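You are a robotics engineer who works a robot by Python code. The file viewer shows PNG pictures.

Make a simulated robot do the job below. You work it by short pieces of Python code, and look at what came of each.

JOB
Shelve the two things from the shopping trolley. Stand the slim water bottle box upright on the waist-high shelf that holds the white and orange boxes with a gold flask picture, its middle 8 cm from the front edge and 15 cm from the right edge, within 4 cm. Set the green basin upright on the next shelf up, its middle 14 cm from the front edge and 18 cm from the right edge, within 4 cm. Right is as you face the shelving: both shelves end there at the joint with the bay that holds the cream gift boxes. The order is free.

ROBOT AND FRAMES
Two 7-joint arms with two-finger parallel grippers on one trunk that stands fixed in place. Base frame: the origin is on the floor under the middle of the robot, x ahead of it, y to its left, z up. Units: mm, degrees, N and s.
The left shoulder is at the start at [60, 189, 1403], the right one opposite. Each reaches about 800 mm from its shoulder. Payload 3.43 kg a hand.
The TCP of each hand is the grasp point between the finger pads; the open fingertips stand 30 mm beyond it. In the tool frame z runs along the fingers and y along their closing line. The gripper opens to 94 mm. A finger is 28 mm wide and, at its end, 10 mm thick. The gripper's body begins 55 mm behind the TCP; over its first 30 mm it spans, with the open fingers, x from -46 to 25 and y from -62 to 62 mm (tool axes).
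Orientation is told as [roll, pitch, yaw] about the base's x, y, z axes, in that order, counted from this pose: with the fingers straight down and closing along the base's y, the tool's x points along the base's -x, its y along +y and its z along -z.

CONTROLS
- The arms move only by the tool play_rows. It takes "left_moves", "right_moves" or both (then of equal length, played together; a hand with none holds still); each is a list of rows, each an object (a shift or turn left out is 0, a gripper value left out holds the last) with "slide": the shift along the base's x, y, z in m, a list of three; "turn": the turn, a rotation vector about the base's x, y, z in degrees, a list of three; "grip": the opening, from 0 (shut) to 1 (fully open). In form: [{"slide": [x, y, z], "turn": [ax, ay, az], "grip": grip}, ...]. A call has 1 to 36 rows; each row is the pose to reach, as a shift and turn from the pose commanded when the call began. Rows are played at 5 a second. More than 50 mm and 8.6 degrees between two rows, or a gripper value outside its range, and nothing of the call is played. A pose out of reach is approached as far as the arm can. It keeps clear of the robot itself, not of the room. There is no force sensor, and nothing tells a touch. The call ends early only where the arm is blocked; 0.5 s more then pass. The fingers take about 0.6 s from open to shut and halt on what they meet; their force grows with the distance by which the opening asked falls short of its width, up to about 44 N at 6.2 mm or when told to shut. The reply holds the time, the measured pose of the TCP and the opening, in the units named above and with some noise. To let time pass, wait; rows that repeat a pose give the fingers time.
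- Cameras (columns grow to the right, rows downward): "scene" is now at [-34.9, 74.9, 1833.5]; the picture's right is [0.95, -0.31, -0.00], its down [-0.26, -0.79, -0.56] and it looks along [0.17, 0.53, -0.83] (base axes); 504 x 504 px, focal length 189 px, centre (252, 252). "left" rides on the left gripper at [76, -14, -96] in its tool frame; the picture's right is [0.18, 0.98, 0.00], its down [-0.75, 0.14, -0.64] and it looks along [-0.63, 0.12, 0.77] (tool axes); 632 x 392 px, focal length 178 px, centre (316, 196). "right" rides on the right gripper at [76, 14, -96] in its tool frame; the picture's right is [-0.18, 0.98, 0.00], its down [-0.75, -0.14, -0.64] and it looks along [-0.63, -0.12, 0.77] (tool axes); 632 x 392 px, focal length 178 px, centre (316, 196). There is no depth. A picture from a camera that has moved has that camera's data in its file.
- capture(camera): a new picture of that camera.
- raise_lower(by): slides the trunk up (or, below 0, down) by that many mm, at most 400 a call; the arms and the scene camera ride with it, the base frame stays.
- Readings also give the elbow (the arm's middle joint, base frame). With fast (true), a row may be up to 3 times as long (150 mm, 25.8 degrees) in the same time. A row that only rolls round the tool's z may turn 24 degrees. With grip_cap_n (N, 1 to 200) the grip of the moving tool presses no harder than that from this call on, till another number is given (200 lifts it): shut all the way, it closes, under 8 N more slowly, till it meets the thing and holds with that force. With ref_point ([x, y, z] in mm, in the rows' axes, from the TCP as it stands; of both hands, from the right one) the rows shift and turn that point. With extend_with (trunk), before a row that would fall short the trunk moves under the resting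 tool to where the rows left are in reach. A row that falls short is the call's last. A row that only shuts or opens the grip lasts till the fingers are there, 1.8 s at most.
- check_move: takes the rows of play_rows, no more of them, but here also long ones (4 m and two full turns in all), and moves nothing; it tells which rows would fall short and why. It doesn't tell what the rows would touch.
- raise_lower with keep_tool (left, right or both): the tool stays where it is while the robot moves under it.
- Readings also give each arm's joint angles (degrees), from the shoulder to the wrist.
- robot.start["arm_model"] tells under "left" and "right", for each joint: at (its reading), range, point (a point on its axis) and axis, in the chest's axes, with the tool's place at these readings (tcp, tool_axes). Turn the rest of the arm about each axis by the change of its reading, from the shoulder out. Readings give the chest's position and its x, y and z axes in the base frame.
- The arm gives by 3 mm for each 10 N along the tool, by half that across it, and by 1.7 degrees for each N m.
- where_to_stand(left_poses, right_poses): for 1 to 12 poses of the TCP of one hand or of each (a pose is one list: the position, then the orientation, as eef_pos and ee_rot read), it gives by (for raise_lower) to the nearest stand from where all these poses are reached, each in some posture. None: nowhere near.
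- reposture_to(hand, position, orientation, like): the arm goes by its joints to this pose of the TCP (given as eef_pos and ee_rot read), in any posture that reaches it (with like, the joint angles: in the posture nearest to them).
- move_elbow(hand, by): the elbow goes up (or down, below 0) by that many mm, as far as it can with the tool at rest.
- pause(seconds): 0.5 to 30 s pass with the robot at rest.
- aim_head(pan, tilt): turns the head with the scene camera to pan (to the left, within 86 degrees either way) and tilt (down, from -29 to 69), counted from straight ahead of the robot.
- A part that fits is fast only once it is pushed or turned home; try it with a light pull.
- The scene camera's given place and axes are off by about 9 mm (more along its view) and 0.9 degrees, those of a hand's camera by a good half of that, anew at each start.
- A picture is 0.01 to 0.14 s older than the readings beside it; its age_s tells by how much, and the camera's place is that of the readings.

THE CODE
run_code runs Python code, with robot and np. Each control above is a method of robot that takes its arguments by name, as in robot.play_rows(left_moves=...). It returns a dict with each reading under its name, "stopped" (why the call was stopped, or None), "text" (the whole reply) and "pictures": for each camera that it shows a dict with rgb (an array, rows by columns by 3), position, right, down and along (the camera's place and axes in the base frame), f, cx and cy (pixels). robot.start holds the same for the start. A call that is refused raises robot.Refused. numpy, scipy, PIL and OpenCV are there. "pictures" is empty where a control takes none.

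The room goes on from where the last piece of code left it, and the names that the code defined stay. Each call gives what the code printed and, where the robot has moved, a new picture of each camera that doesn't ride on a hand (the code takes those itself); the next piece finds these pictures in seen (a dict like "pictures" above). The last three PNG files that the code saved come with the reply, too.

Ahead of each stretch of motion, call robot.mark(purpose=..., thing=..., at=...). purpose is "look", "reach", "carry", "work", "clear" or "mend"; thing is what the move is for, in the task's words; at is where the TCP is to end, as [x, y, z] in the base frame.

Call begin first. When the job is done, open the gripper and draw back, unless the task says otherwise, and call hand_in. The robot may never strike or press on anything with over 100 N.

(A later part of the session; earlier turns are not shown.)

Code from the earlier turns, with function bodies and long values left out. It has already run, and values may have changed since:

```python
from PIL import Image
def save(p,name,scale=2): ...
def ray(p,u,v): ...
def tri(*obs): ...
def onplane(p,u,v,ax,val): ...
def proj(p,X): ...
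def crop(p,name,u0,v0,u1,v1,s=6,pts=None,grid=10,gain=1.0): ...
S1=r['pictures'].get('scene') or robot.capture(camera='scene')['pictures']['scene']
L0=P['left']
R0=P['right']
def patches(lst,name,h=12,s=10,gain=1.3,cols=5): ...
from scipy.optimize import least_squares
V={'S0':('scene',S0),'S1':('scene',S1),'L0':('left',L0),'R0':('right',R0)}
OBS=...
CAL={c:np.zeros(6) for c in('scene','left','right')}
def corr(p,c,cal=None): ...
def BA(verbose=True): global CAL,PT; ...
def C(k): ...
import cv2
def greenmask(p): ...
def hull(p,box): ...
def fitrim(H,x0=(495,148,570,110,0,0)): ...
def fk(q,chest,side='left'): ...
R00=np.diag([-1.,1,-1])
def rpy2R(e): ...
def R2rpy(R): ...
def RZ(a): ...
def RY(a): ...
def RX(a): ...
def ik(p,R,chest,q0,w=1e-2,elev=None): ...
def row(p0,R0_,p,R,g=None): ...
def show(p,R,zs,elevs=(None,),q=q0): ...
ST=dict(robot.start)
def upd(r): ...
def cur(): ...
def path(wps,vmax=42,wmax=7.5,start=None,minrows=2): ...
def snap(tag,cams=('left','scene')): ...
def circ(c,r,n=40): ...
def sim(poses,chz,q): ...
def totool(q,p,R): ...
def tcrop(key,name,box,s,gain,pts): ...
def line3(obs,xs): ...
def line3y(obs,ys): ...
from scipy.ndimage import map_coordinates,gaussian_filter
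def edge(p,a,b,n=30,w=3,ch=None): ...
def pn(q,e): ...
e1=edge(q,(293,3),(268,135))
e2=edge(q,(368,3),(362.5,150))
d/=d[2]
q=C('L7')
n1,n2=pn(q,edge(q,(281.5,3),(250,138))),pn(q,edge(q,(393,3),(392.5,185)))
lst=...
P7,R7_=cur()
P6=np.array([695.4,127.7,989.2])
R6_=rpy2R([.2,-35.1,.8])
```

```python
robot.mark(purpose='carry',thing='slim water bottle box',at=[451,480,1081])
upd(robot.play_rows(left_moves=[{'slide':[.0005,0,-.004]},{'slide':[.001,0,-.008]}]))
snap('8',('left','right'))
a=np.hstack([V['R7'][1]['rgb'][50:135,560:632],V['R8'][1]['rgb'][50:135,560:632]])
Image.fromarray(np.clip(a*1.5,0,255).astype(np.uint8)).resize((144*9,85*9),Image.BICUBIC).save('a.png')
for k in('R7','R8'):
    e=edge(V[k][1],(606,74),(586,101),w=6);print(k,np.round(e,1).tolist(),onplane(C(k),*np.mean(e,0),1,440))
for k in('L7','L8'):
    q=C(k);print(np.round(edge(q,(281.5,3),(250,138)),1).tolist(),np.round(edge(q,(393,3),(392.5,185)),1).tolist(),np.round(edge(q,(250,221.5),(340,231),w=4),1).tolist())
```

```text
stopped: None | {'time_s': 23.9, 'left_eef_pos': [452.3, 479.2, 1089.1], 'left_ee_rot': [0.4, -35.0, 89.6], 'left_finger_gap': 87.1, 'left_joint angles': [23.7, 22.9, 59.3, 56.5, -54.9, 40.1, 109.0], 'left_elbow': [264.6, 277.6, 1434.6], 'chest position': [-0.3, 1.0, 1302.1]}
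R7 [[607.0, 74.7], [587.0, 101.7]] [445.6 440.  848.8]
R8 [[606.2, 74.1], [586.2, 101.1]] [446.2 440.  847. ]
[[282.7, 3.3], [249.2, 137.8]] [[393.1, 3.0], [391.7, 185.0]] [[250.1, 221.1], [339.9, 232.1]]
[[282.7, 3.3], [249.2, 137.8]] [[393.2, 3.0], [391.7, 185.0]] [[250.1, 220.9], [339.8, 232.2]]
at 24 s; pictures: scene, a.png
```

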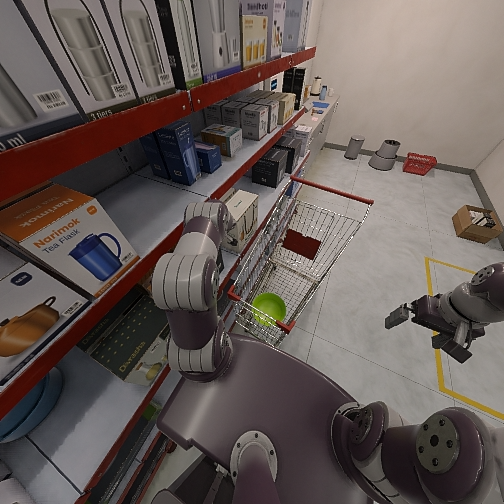

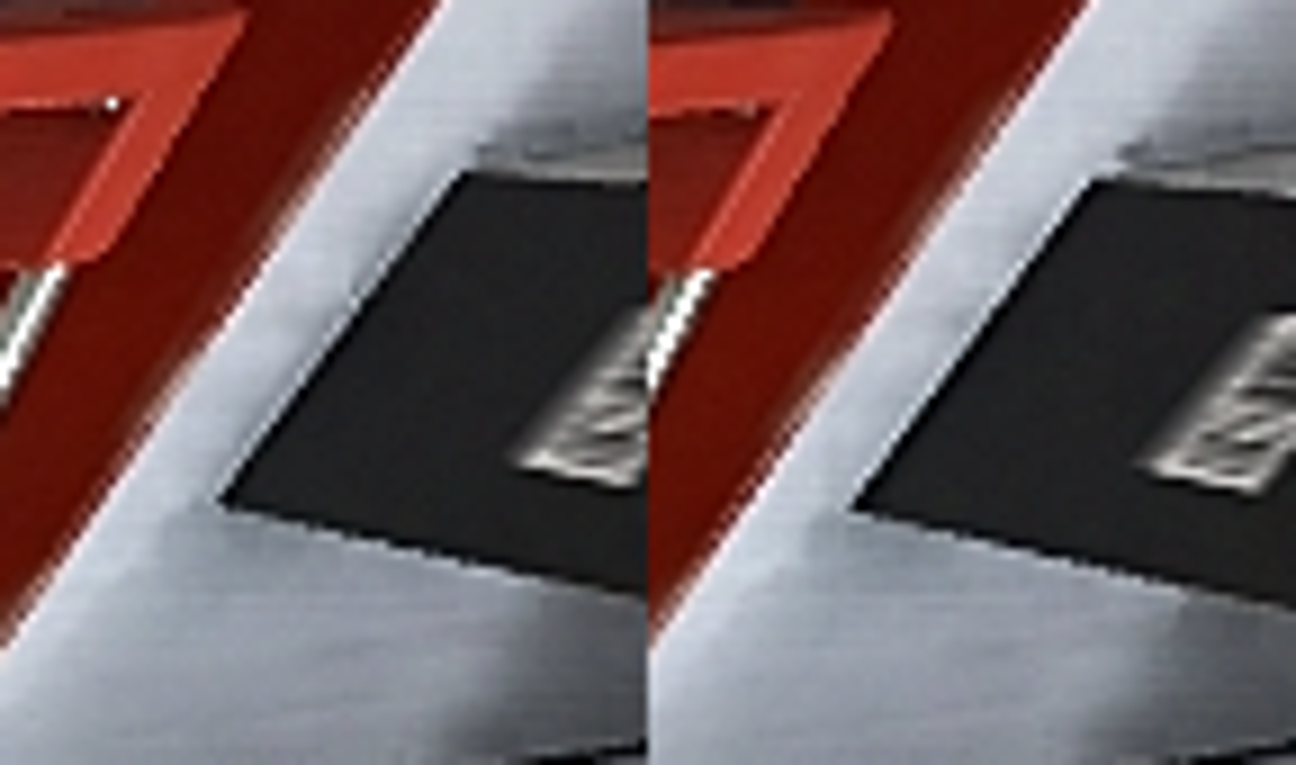

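```python
for n in('hb-','hb+'):OBS.pop(n,None)
BA(False);print(CAL)
pr=np.array(robot.start['right_eef_pos']);Rr=rpy2R(robot.start['right_ee_rot'])
ts=totool(C('S1'),pr,Rr)
for nm,uv,ax,val in[('plate +y',(411,321),0,25),('body +y top',(425,295),0,-25),('body +y',(418,315),0,20),('body -y',(485,334),0,20),('cam',(461,364),1,0),('cam2',(472,354.5),1,0),('cam3',(441,348),1,30),('tip',(385,328),2,30)]:
    print(nm,onplane(ts,*uv,ax,val))
def boxpts(xr,yr,zr):return [np.array([x,y,z]) for x in xr for y in yr for z in zr]
pts=boxpts((-46,25),(-55,55),(-55,-85,-115))+[np.array([45*np.cos(a),45*np.sin(a),z]) for a in np.linspace(0,6.28,24) for z in(-125,)]+[np.array([76,14,-96.]),np.array([0,0,-205.])]
crop(ts,'a.png',375,255,504,375,9,gain=1.6,pts=pts)
# trolley wires
print('-y wall mid/bottom')
print(line3([('L3',(180,0),(194,150)),('R3',(488,87),(432,190))],[350,450,550]))
print(line3([('L3',(263,0),(252,135)),('R3',(409,65),(391,135))],[350,450,550]))
crop(C('L3'),'b.png',130,0,290,215,6,gain=1.5)
H={'S1':hull(S1,(245,295,290,335)),'L0':hull(L0,(245,95,298,146)),'R0':hull(R0,(380,65,440,127)),'L3':hull(V['L3'][1],(270,5,375,122)),'S7':hull(V['S7'][1],(248,288,290,330)),'R7':hull(V['R7'][1],(385,68,455,135))}
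x,e=fitrim(H);print('rim',x[:4],x[4:]*57.3,e);RIM=x
```

```text
{'scene': array([-1.3, -0.7, -0.9, -0.7,  1.9,  2.7]), 'left': array([ 0.2, -0.2, -0.2,  1.8,  0.4, -5.5]), 'right': array([-0.2, -0.1,  0.1,  4.7, -1.5,  1. ])}
plate +y [ 25.   46.9 -63.3]
body +y top [-25.   40.6 -99.9]
body +y [ 20.   47.2 -85.8]
body -y [  20.   -48.9 -105. ]
cam [  97.3    0.  -106.1]
cam2 [  86.1    0.  -128.9]
cam3 [  85.9   30.  -110.2]
tip [11.8 51.2 30. ]
-y wall mid/bottom
[[350.   -2.6 805.4]
 [450.  -26.3 810.3]
 [550.  -49.9 815.1]]
[[350.    6.2 494.8]
 [450.  -10.1 493.5]
 [550.  -26.5 492.2]]
rim [497.7 149.5 561.8 111.4] [ 0.7 -2.6] 2.124426651347551
at 24 s; pictures: a.png, b.png
```

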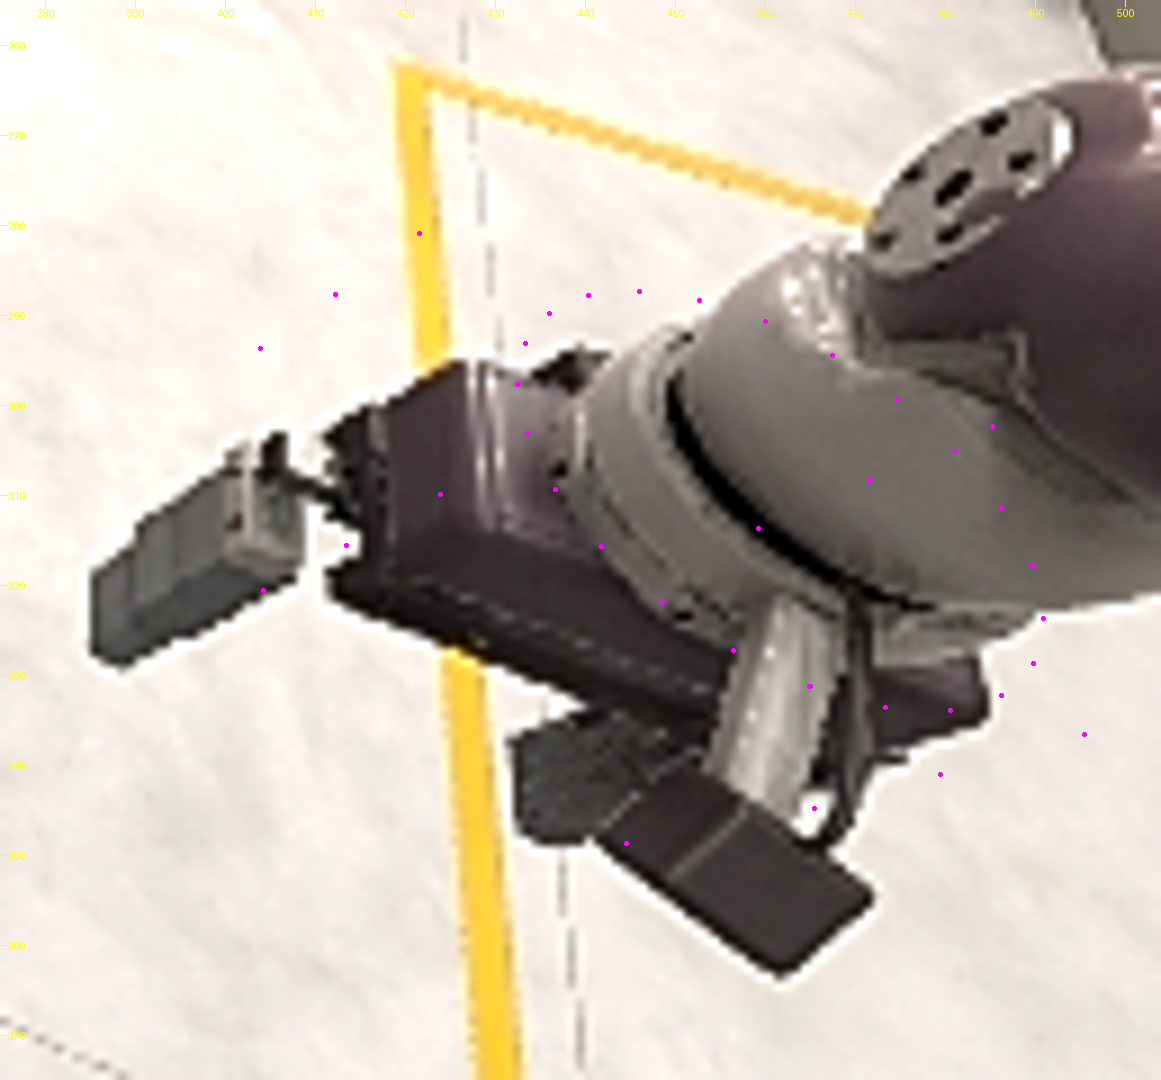

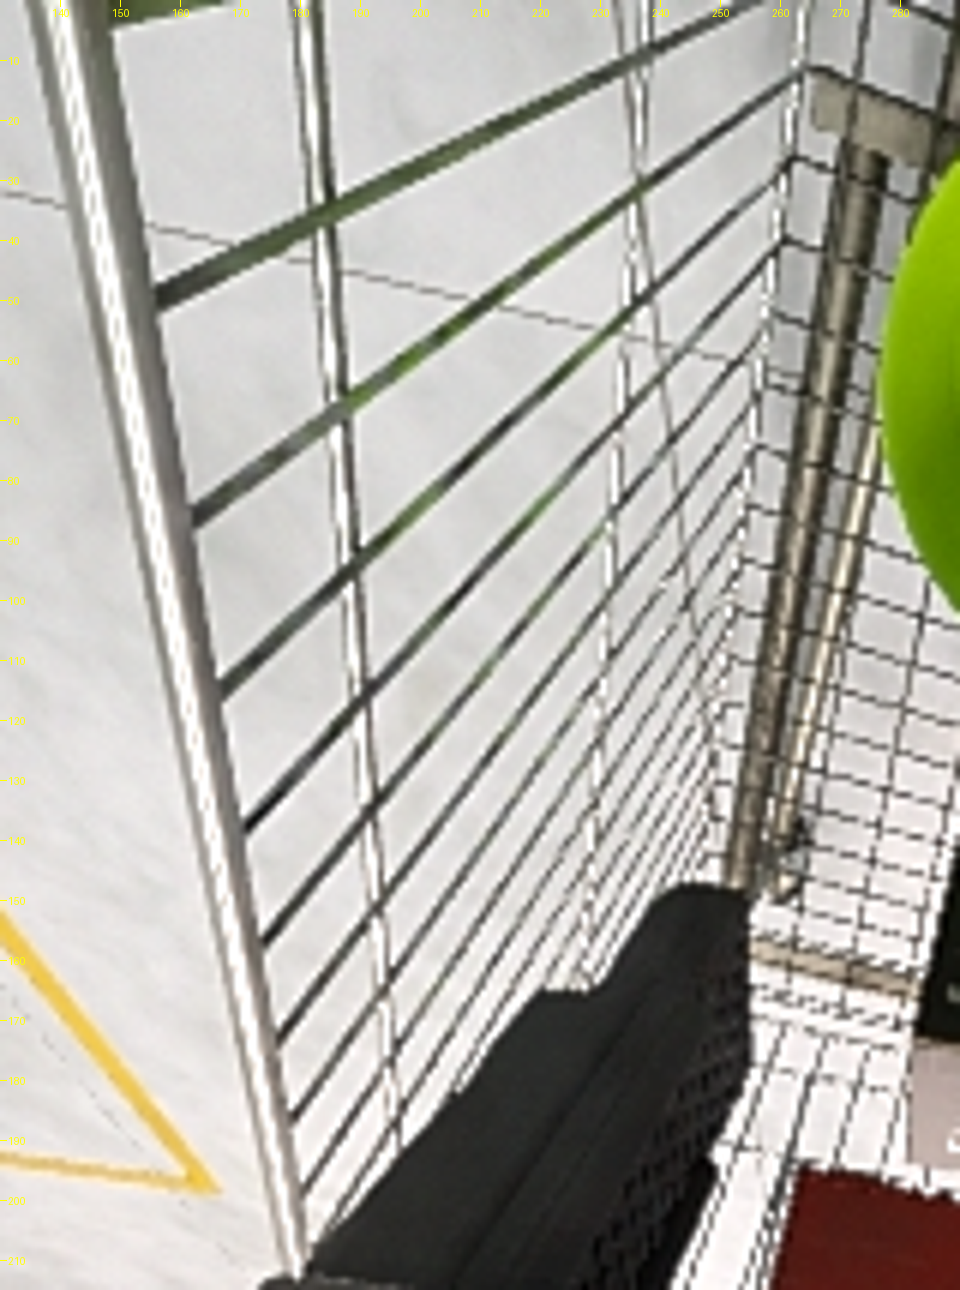

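```python
def wall_gap(X):
    x,y,z=X;f=np.clip((z-494)/(810-494),0,1);yw=(1-f)*(6.2-.163*(x-350))+f*(-2.6-.237*(x-350))
    g1=(y-yw)*.975;g2=(325+.04*(x-350))-y;g3=x-(322+.105*y)
    g=min(g1,g2,g3);top=868+.08*(x-330)
    if z<top:return abs(g)
    return float(np.hypot(g,z-top))
def armgap(q,chz):
    p,R,pts,ax=fk(q,np.array([1.5,.3,chz]));out={}
    seg=lambda a,b:[a+(b-a)*t for t in np.linspace(0,1,12)]
    out['upper']=min(wall_gap(X) for X in seg(pts[2],pts[3]))-52
    out['fore']=min(wall_gap(X) for X in seg(pts[3],pts[4])+seg(pts[4],pts[5]))-48
    out['wrist']=min(wall_gap(X) for X in seg(pts[5],p-110*R[:,2]))-42
    out['body']=min(wall_gap(p+R@c) for c in boxpts((-46,25),(-49,49),(-55,-105)))
    out['cam']=min(wall_gap(p+R@c) for c in boxpts((60,100),(-38,10),(-85,-130)))
    return {k:int(v) for k,v in out.items()},pts[3].round()
BC=np.array([497.7,149.5,561.8])
def basin_grasp(phi,al,be,r=101,dz=-6):
    R=RZ(phi+90)@RX(al)@RY(-be)@R00
    return BC+np.array([r*np.cos(np.radians(phi)),r*np.sin(np.radians(phi)),dz]),R
GP,GRo=basin_grasp(-93,3,4);print(GP,GRo[:,2],R2rpy(GRo))
p,R=cur();p=p+[0,0,-7]
for dn in(300,330):
    hov=GP-80*GRo[:,2]+[0,0,dn]
    wps=[(p+[0,0,7]-70*R[:,2],R),([458,330,1165],RZ(-22)@R),([482,130,1075],RZ(15)@RY(-10)@R00),(hov,GRo)]
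    rows,poses=path(wps,start=(p,R));o=sim(poses,1302,np.array(ST['left_joint angles']))
    print(dn,len(rows),max(e for q,e in o).round(1),'J6max',max(q[5] for q,e in o).round(),o[-1][0],armgap(o[-1][0],1302-dn))
    o2=sim([(GP-s*GRo[:,2],GRo) for s in(60,40,20,0)],1302-dn,o[-1][0]);print('   ',o2[-1],armgap(o2[-1][0],1302-dn))
    qq,e=ik(GP,GRo,np.array([1.5,.3,1302-dn]),o2[-1][0],elev=85);print('    high elbow',qq,armgap(qq,1302-dn))
```

```text
[492.4  48.6 555.8] [ 0.1  0.  -1. ] [ 3.  -4.  -3.2]
300 19 0.0 J6max 46.0 [-20.6  51.5  39.9  60.9  -9.5  25.2  26. ] ({'upper': 143, 'fore': 16, 'wrist': 22, 'body': 14, 'cam': 12}, array([ 325.,   90., 1063.]))
    (array([-19.8,  68.4,  36.1,  49.4, -10.1,  23.5,  25.9]), np.float64(0.0028763405651195707)) ({'upper': 67, 'fore': 18, 'wrist': 24, 'body': 15, 'cam': 14}, array([336.,  90., 988.]))
    high elbow [-19.8  89.1 -11.3  83.2 -14.3  16.4  30.4] ({'upper': 84, 'fore': 18, 'wrist': 24, 'body': 15, 'cam': 15}, array([ 363.,   80., 1004.]))
330 18 0.0 J6max 46.0 [-20.6  46.2  40.1  64.1  -9.   26.9  25.4] ({'upper': 139, 'fore': 16, 'wrist': 22, 'body': 14, 'cam': 12}, array([ 319.,   92., 1058.]))
    (array([-19.8,  61.9,  37.8,  53.7,  -9.9,  23.9,  25.7]), np.float64(0.0022760506591880847)) ({'upper': 66, 'fore': 18, 'wrist': 24, 'body': 15, 'cam': 14}, array([334.,  90., 986.]))
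    high elbow [-19.8  83.9 -11.2  88.  -14.   16.8  30.1] ({'upper': 80, 'fore': 18, 'wrist': 24, 'body': 15, 'cam': 15}, array([ 362.,   80., 1004.]))
at 24 s; pictures: none, as the robot has not moved
```

```python
GP,GRo=basin_grasp(-93,0,4)
p,R=cur();pc=p+[0,0,-6.5]
rel=p+[0,0,-1.5]
hov=GP-85*GRo[:,2]+[0,0,320]
ST['left_finger_gap']=94
wps=[(rel-95*R[:,2],R,1.0),([458,320,1175],RZ(-22)@R,1.0),([484,130,1085],RZ(15)@RY(-10)@R00,0.6),(hov,GRo,0.6)]
rows,poses=path(wps,start=(rel,R))
for d in rows:d['slide'][2]+=.005
rows=[{'slide':[0,0,.005]},{'slide':[0,0,.005],'grip':1.0}]+rows
t=robot.check_move(left_moves=rows)['text'];print(len(rows),t)
if t.startswith('every'):
    k=2+next(i for i,(pp,RR) in enumerate(poses) if np.linalg.norm(pp-rel)>190)
    robot.mark(purpose='clear',thing='slim water bottle box',at=poses[k-2][0].tolist())
    upd(robot.play_rows(left_moves=rows[:k+1]))
    snap('9',('left','scene','right'))
    bp=[[x,y,z] for x in(411,490) for y in(442,521) for z in(846,1117)]
    crop(C('S9'),'a.png',140,170,290,330,7,gain=1.3,pts=bp)
    save(V['L9'][1],'b.png')
```

```text
21 every row is in reach
stopped: None | {'time_s': 26.8, 'left_eef_pos': [459.2, 295.9, 1172.5], 'left_ee_rot': [0.0, -34.5, 62.3], 'left_finger_gap': 89.8, 'left_joint angles': [0.6, -6.6, 64.0, 79.4, -53.6, 38.3, 103.6], 'left_elbow': [194.7, 188.3, 1514.0], 'chest position': [0.8, -0.2, 1301.9]}
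at 27 s; pictures: scene, a.png, b.png
```

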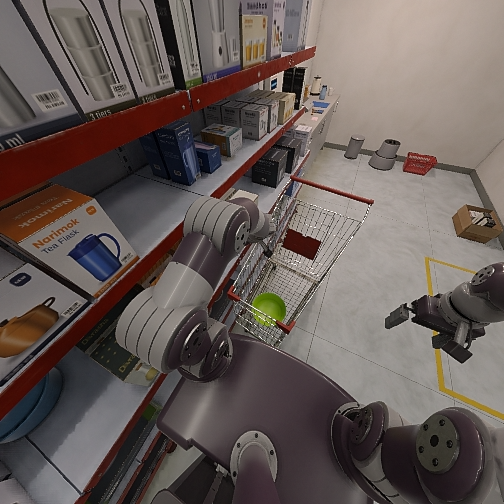

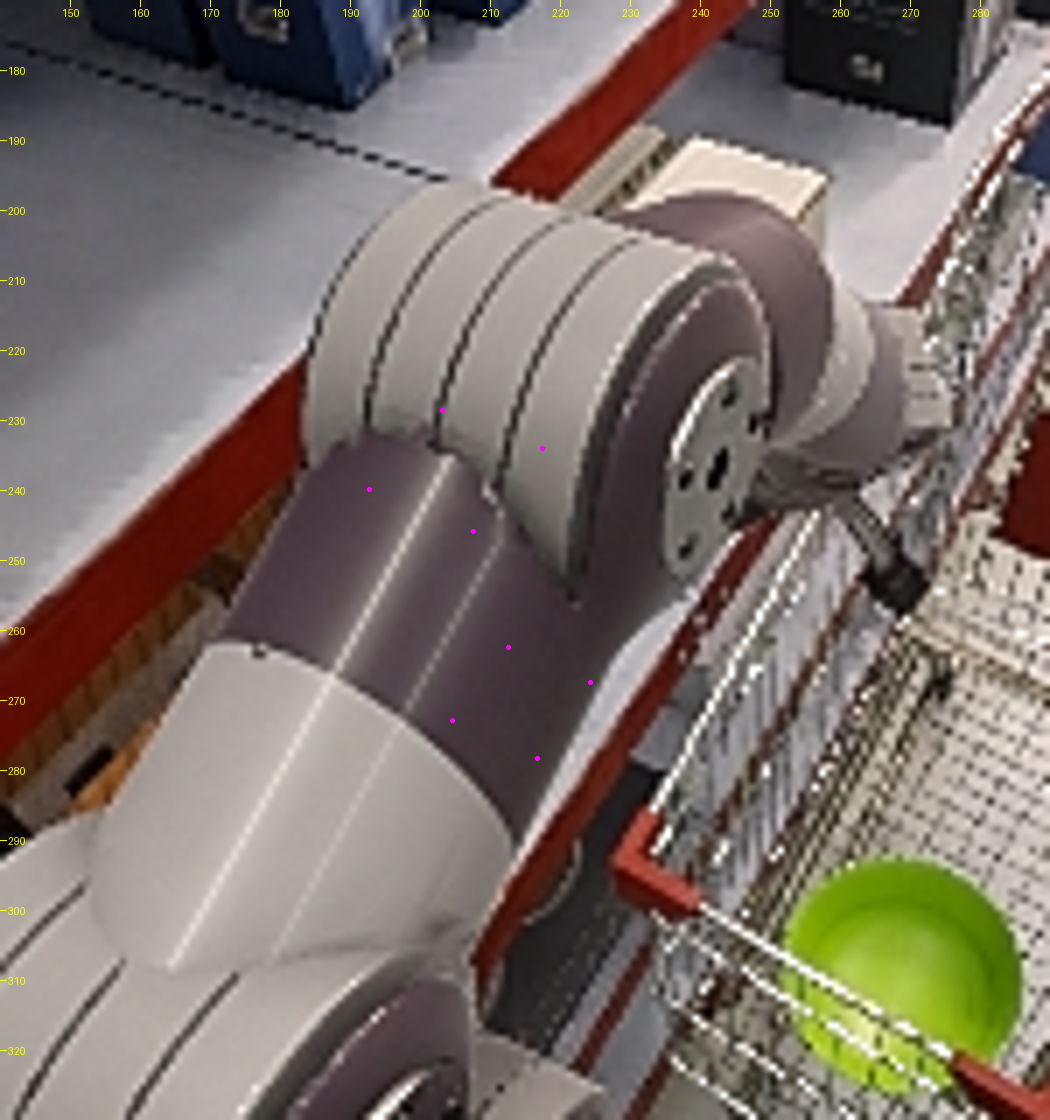

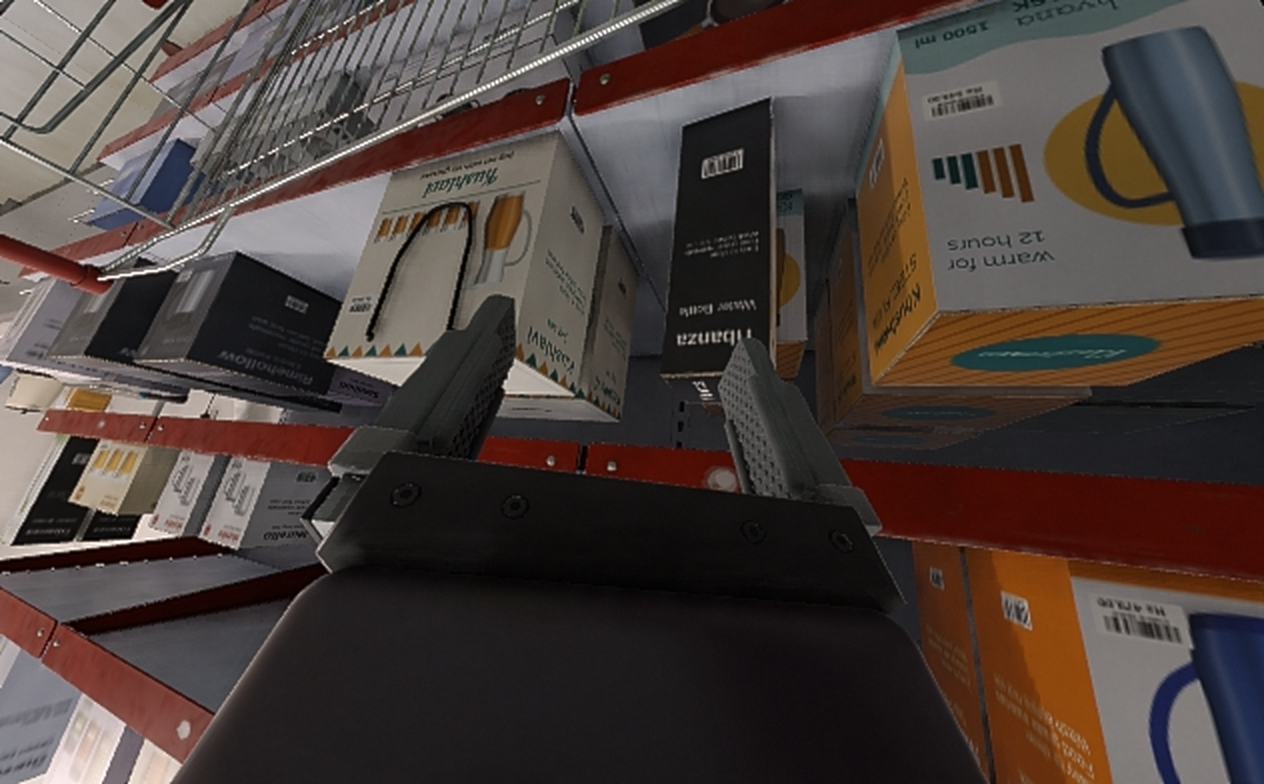

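```python
q=C('L9');b1,b2=onplane(q,341.5,63,2,846),onplane(q,386,48.5,2,846);j=onplane(q,284.5,57.5,2,846);e=onplane(q,440,14.5,2,846)
print(b1,b2,j,e,'-> from right',j[0]-(b1[0]+b2[0])/2,'from front',(b1[1]+b2[1])/2+39.5-j[1])
wps=[([484,130,1085],RZ(15)@RY(-10)@R00,0.6),(hov,GRo,0.6)]
rows,poses=path(wps);o=sim(poses,1302,np.array(ST['left_joint angles']))
print(o[-1][0],armgap(o[-1][0],1302-320));o2=sim([(GP-s*GRo[:,2],GRo) for s in(60,40,20,0)],982,o[-1][0]);print(o2[-1],armgap(o2[-1][0],982))
t=robot.check_move(left_moves=rows)['text'];print(len(rows),t)
if t.startswith('every'):
    robot.mark(purpose='reach',thing='green basin',at=GP.tolist())
    upd(robot.play_rows(left_moves=rows))
    snap('10',('left','scene','right'))
    qn=np.array(ST['left_joint angles']);print(armgap(qn,982));o2=sim([(GP-s*GRo[:,2],GRo) for s in(60,40,20,0)],982,qn);print(o2[-1],armgap(o2[-1][0],982))
    crop(C('L10'),'a.png',150,0,450,260,4,gain=1.3,pts=circ(BC,111.4))
    crop(C('S10'),'b.png',140,170,330,350,6,gain=1.3,pts=bp)
```

```text
[490.4 440.5 846. ] [407.  434.6 846. ] [599.4 400.8 846. ] [330.7 404.9 846. ] -> from right 150.7 from front 76.25
[-18.7  44.8  43.9  62.   -2.5  25.5  17.9] ({'upper': 145, 'fore': 31, 'wrist': 35, 'body': 22, 'cam': 22}, array([ 318.,  102., 1064.]))
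(array([-18.5,  62.4,  40.5,  50.5,  -2.7,  22.8,  18. ]), np.float64(0.002537419829386447)) ({'upper': 66, 'fore': 29, 'wrist': 31, 'body': 18, 'cam': 20}, array([334.,  98., 987.]))
13 every row is in reach
stopped: None | {'time_s': 30.4, 'left_eef_pos': [488.0, 49.5, 961.9], 'left_ee_rot': [0.3, -4.0, -2.9], 'left_finger_gap': 56.8, 'left_joint angles': [-18.7, 45.2, 42.3, 63.5, -3.2, 25.1, 18.7], 'left_elbow': [316.2, 101.5, 1385.1], 'chest position': [1.6, -1.0, 1302.4]}
({'upper': 147, 'fore': 31, 'wrist': 35, 'body': 23, 'cam': 22}, array([ 319.,  101., 1067.]))
(array([-18.5,  62.9,  39.1,  51.8,  -2.8,  22.3,  18. ]), np.float64(0.0025012949740160287)) ({'upper': 67, 'fore': 29, 'wrist': 31, 'body': 18, 'cam': 20}, array([335.,  97., 988.]))
at 30 s; pictures: scene, a.png, b.png
```

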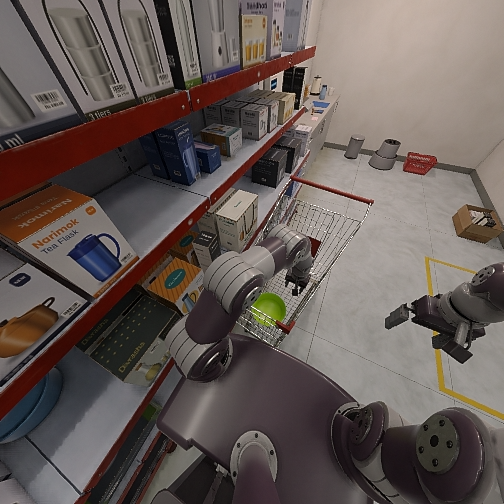

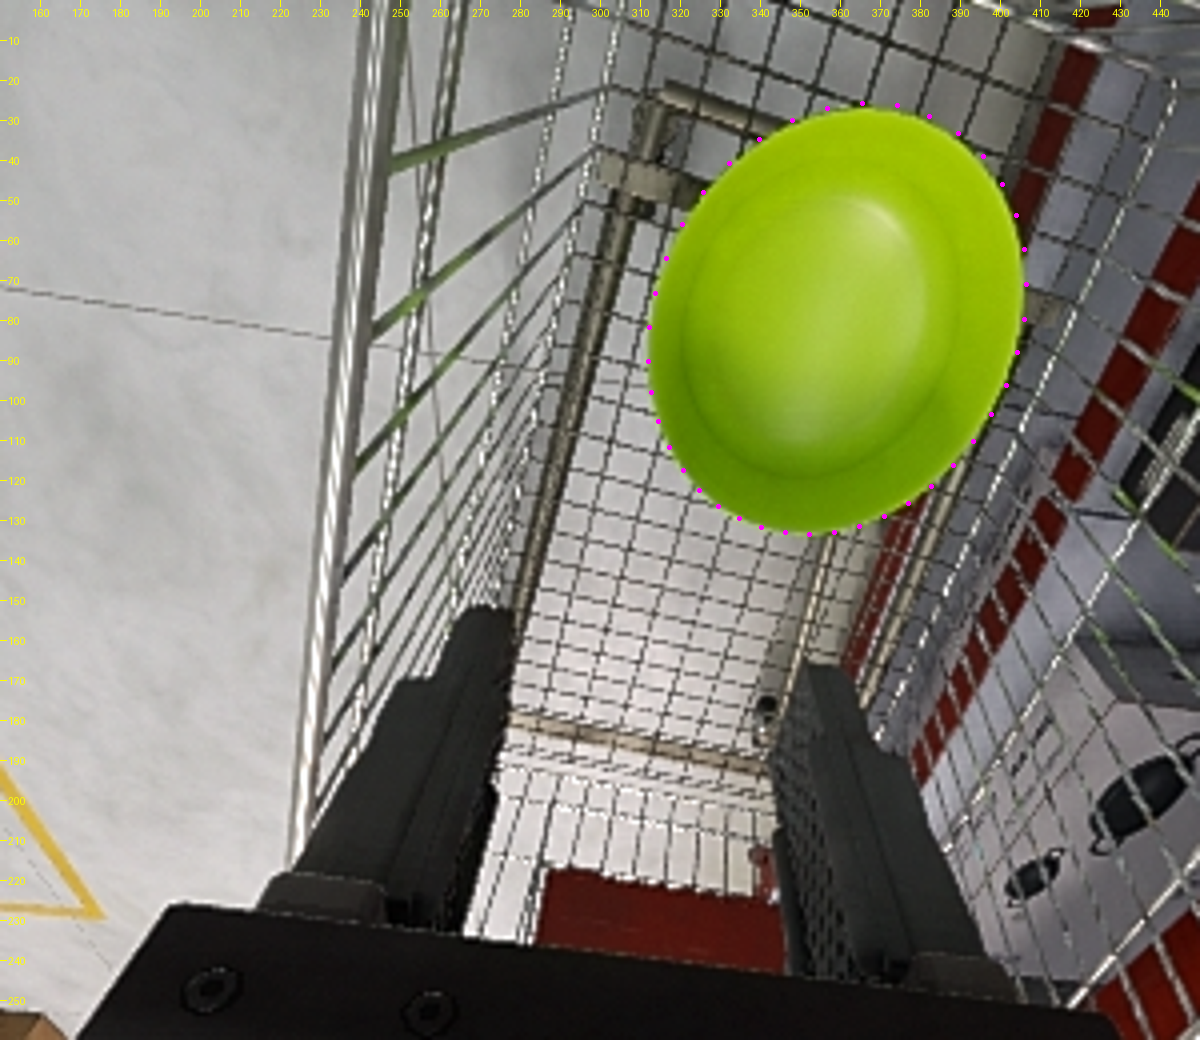

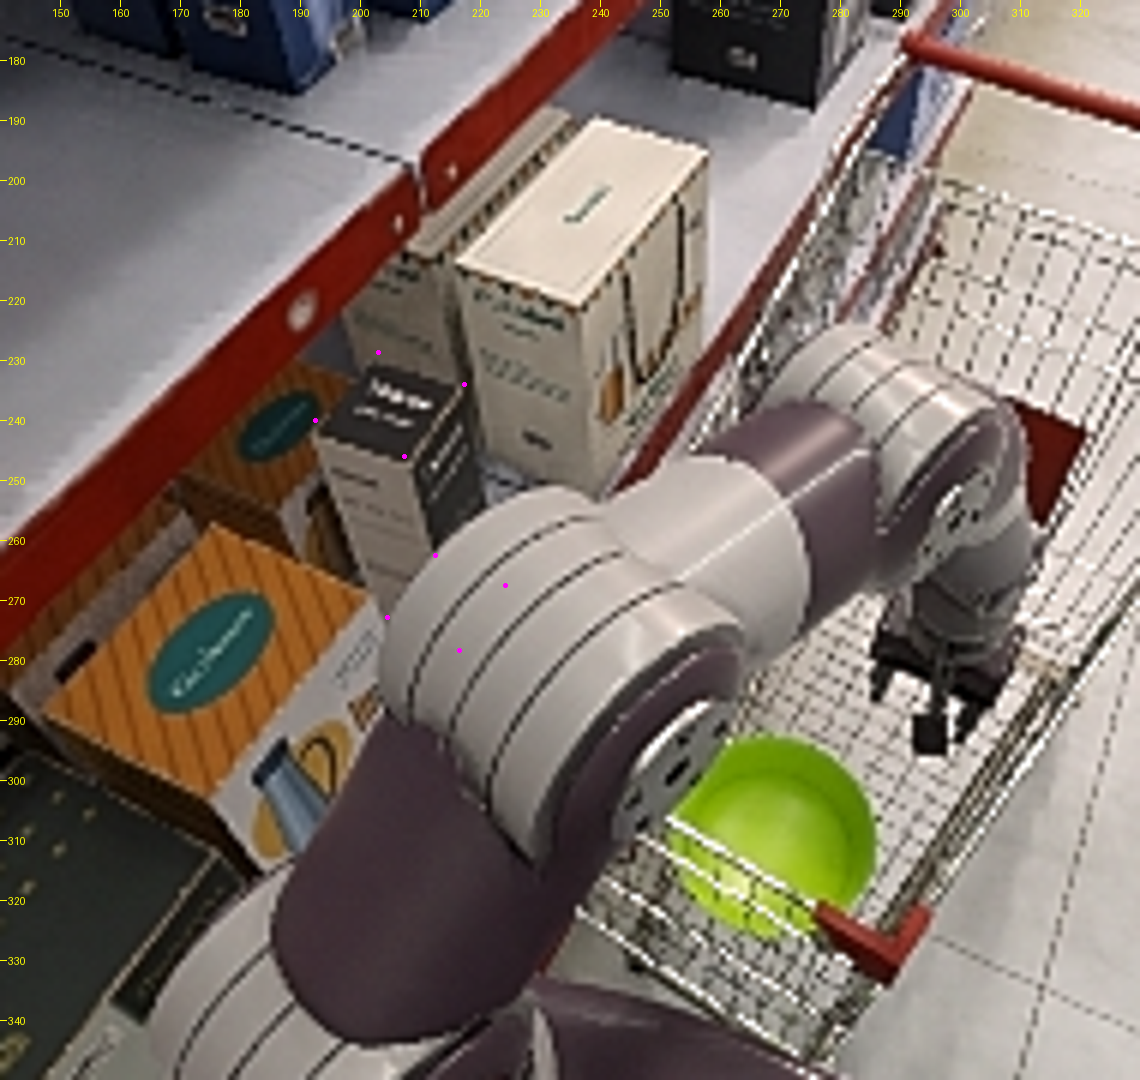

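```python
print('box top',tri((C('S10'),217.5,235.5),(C('L9'),331.3,187.5)),onplane(C('S10'),209.3,247.7,1,439),onplane(C('L9'),331.3,187.5,1,441))
robot.mark(purpose='reach',thing='green basin',at=GP.tolist())
upd(robot.raise_lower(by=-320))
snap('11',('left','scene','right'))
crop(C('L11'),'a.png',170,0,632,300,3,gain=1.3,pts=circ(BC,111.4),grid=20)
crop(C('R11'),'b.png',400,50,600,240,6,gain=1.3,pts=circ(BC,111.4))
crop(C('S11'),'c.png',140,140,330,350,6,gain=1.3,pts=circ(BC,111.4)+bp)
```

```text
box top (array([ 488. ,  440.4, 1112.1]), [1.2, 1.2]) [ 416.   439.  1101.8] [ 489.2  441.  1112.6]
stopped: None | {'time_s': 34.7, 'left_eef_pos': [486.8, 48.7, 641.6], 'left_ee_rot': [0.3, -4.0, -2.9], 'left_finger_gap': 56.8, 'left_joint angles': [-18.7, 46.1, 40.5, 64.9, -3.3, 24.5, 18.8], 'left_elbow': [321.9, 103.0, 1071.4], 'chest position': [1.2, -1.2, 984.2]}
at 35 s; pictures: scene, a.png, b.png, c.png
```

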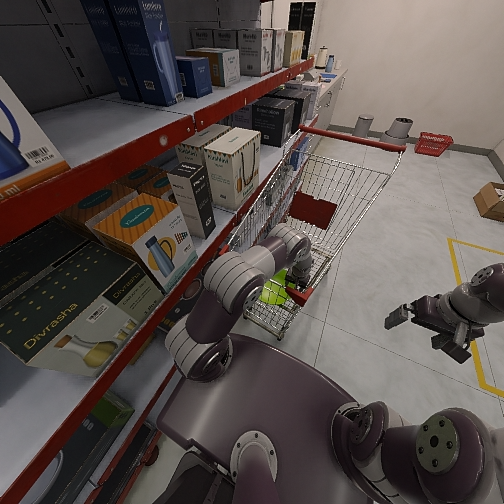

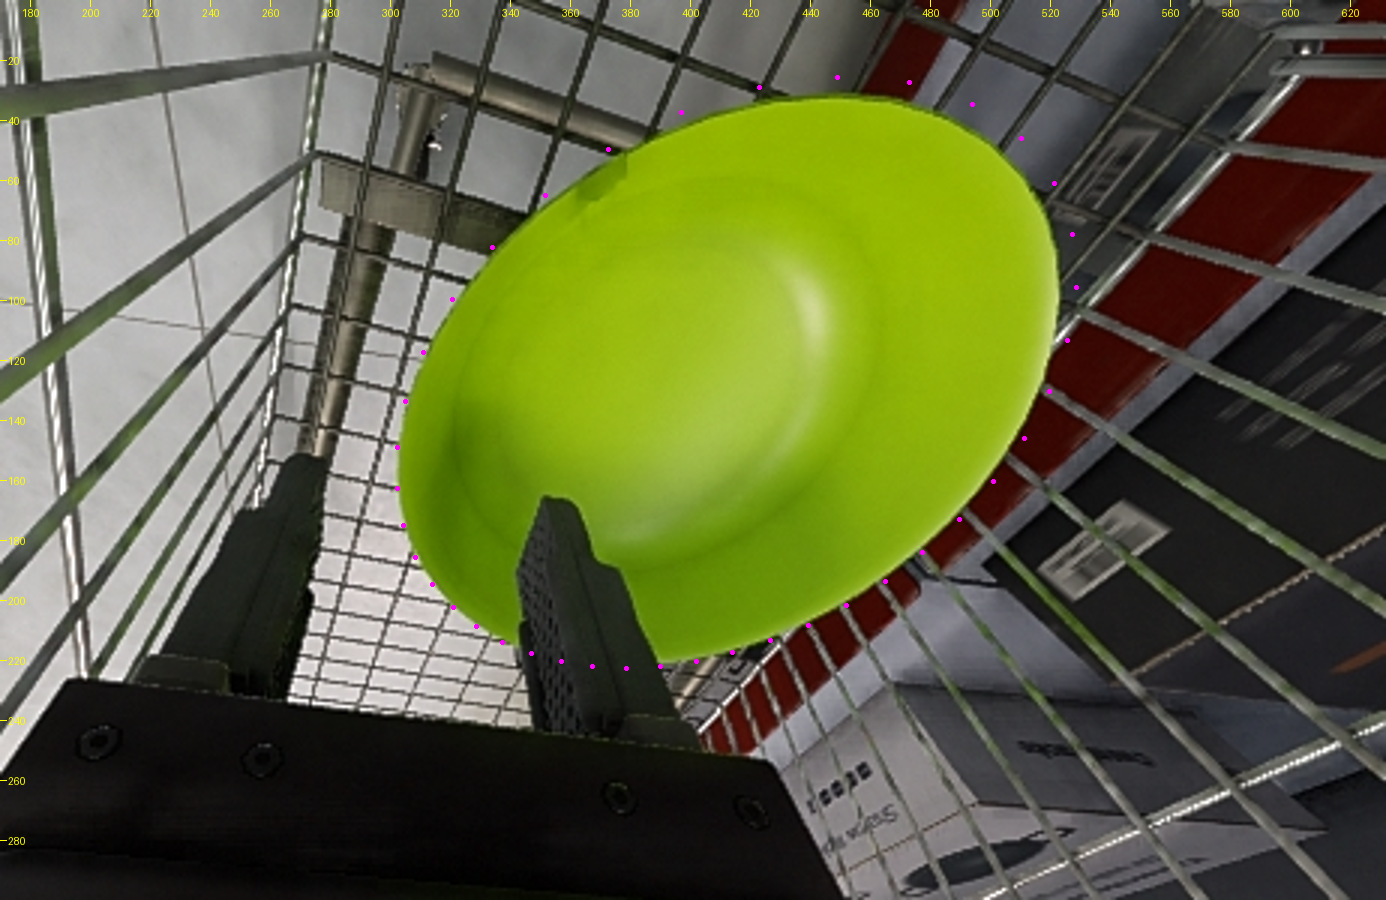

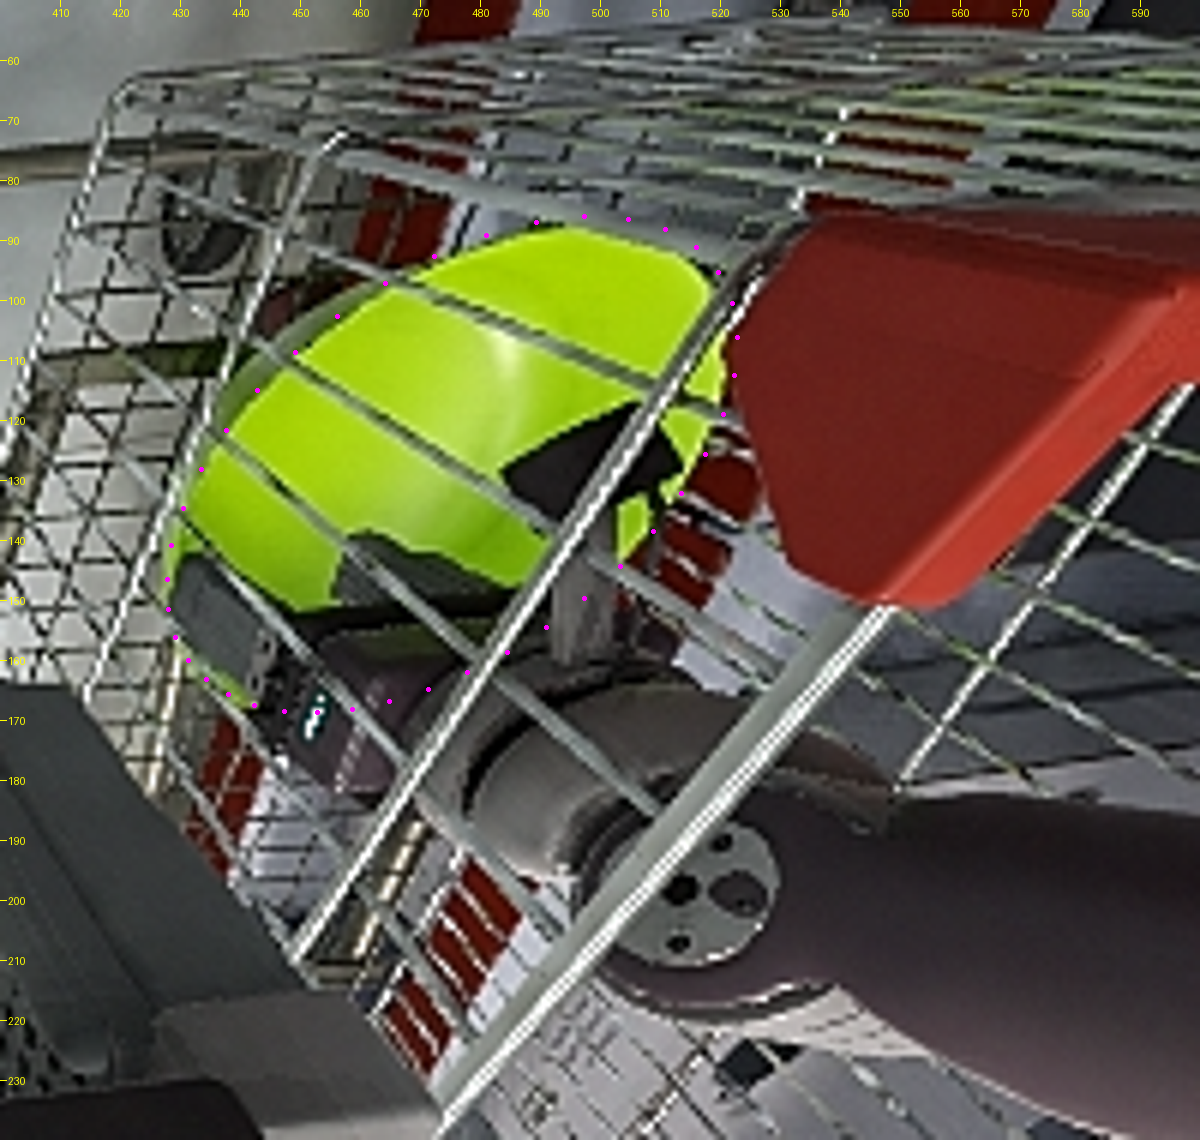

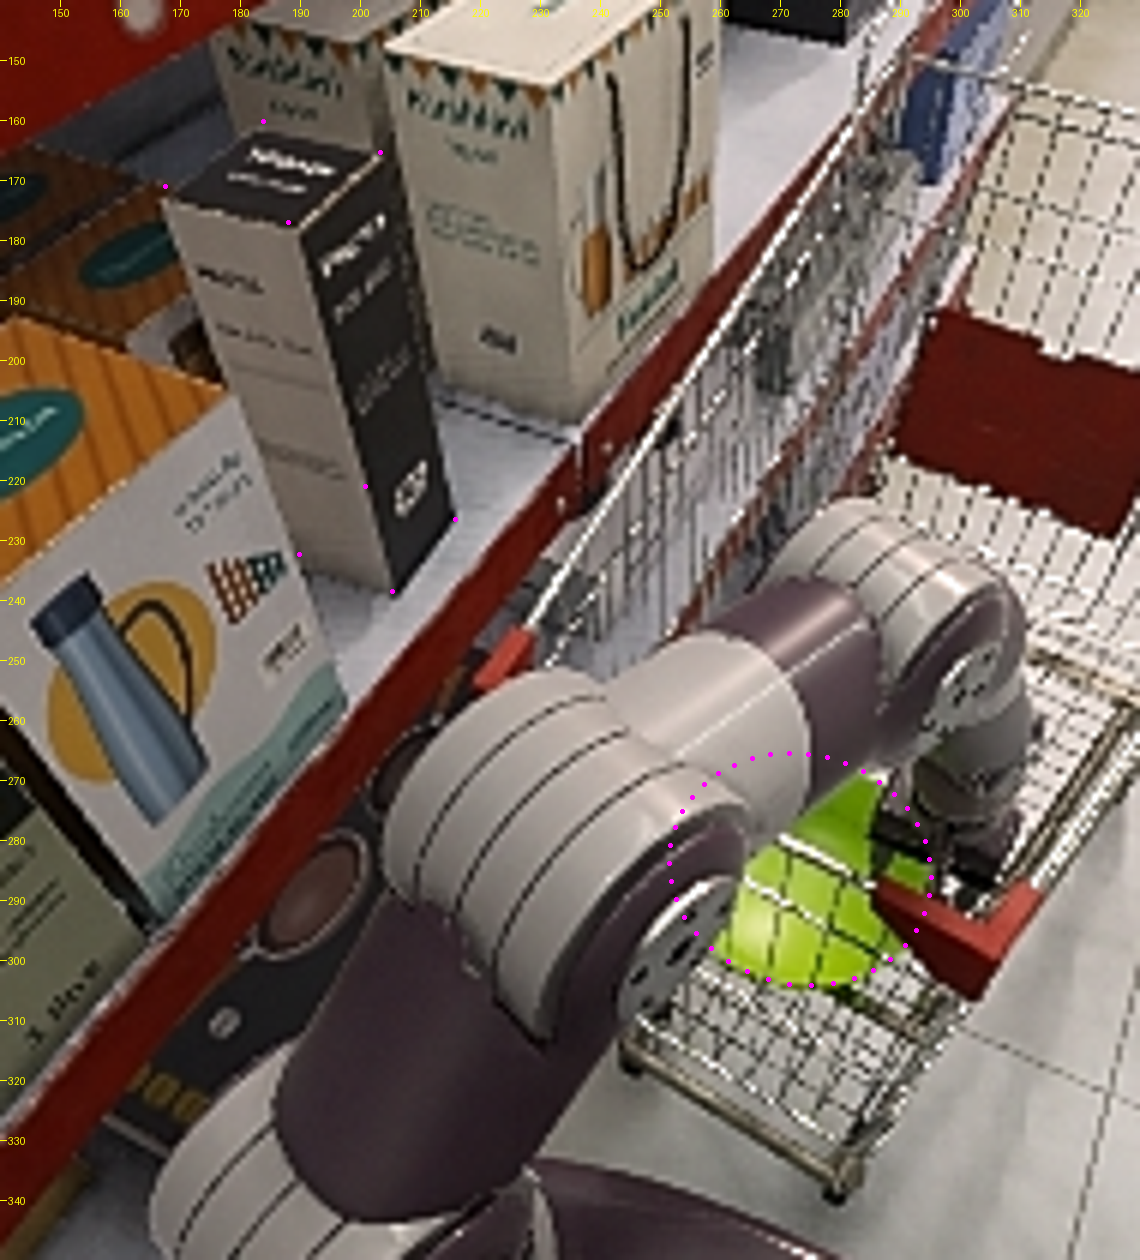

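```python
def rimpts(k,c,r,skip=None,w=9,n=72):
    q=C(k);a=np.asarray(q['rgb']).astype(float);im=gaussian_filter(a[...,1]-a[...,2]-.0*a[...,0],.6);out=[]
    P_=np.array([proj(q,X) for X in circ(c,r,n)]);cen=P_.mean(0)
    for i,pt in enumerate(P_):
        t=P_[(i+1)%n]-P_[i-1];nn=np.array([t[1],-t[0]]);nn/=np.linalg.norm(nn)
        if nn@(pt-cen)<0:nn=-nn
        ss=np.linspace(-w,w,91);xy=pt+ss[:,None]*nn
        if xy.min()<1 or xy[:,0].max()>a.shape[1]-1 or xy[:,1].max()>a.shape[0]-1:continue
        v=map_coordinates(im,[xy[:,1]-.5,xy[:,0]-.5],order=1);g=-np.gradient(v)
        if v[:8].mean()-v[-8:].mean()<40:continue
        if skip and skip(*xy[g.argmax()]):continue
        out.append(xy[g.argmax()])
    return np.array(out)
H={'L11':rimpts('L11',BC,111,skip=lambda u,v:338<u<395 and v>160),'L10':rimpts('L10',BC,111,w=4),'L3':rimpts('L3',BC,111,w=4),'S10':rimpts('S7',BC,111,w=3),'R7':rimpts('R7',BC,111,w=4)}
H['S7']=H.pop('S10')
for ks in(['L11','L10','L3'],list(H)):
    x,e=fitrim({k:H[k] for k in ks});print(ks,x[:4],x[4:]*57.3,e)
x,e=fitrim({k:H[k] for k in ['L11','L10','L3']});RIM=x
cre={'L11':[(322,140),(330,112),(345,90),(375,69),(415,59),(445,70),(462,100),(457,135),(432,168),(395,187),(335,172)],'L3':[(322,20),(322,103.5),(288.5,62),(357.5,62)],'L10':[(320.5,88),(348,119.5),(389.5,72),(362,42)]}
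def res(y):return [np.linalg.norm(onplane(C(k),*uv,2,y[0])[:2]-x[:2])-y[1] for k in cre for uv in cre[k]]
s=least_squares(res,[520,88],diff_step=1e-2);print('crease',s.x,np.std(s.fun))
a=np.asarray(V['L11'][1]['rgb']).astype(float)[20:230,295:535,1]
g=cv2.GaussianBlur(a,(0,0),1.2)-cv2.GaussianBlur(a,(0,0),5)
q=dict(C('L11'));G=np.asarray(q['rgb']).copy();G[20:230,295:535]=np.clip(128+g*35,0,255).astype(np.uint8)[...,None];q['rgb']=G
crop(q,'a.png',295,20,535,230,5,pts=circ(x[:3],x[3])+circ([x[0],x[1],s.x[0]],s.x[1]))
p,R=cur();crop(C('L11'),'b.png',200,130,420,260,6,gain=2,pts=[p+R@np.array([xx,yy,30]) for xx in(-13,13) for yy in(-28.4,28.4)])
```

```text
['L11', 'L10', 'L3'] [499.6 149.8 558.5 111. ] [-0.  -0.6] 0.757205438089671
['L11', 'L10', 'L3', 'R7', 'S7'] [498.6 149.6 559.  110.4] [-0.5 -0.5] 2.5597321540706264
crease [509.5  88.6] 1.4299034738146625
at 35 s; pictures: a.png, b.png
```

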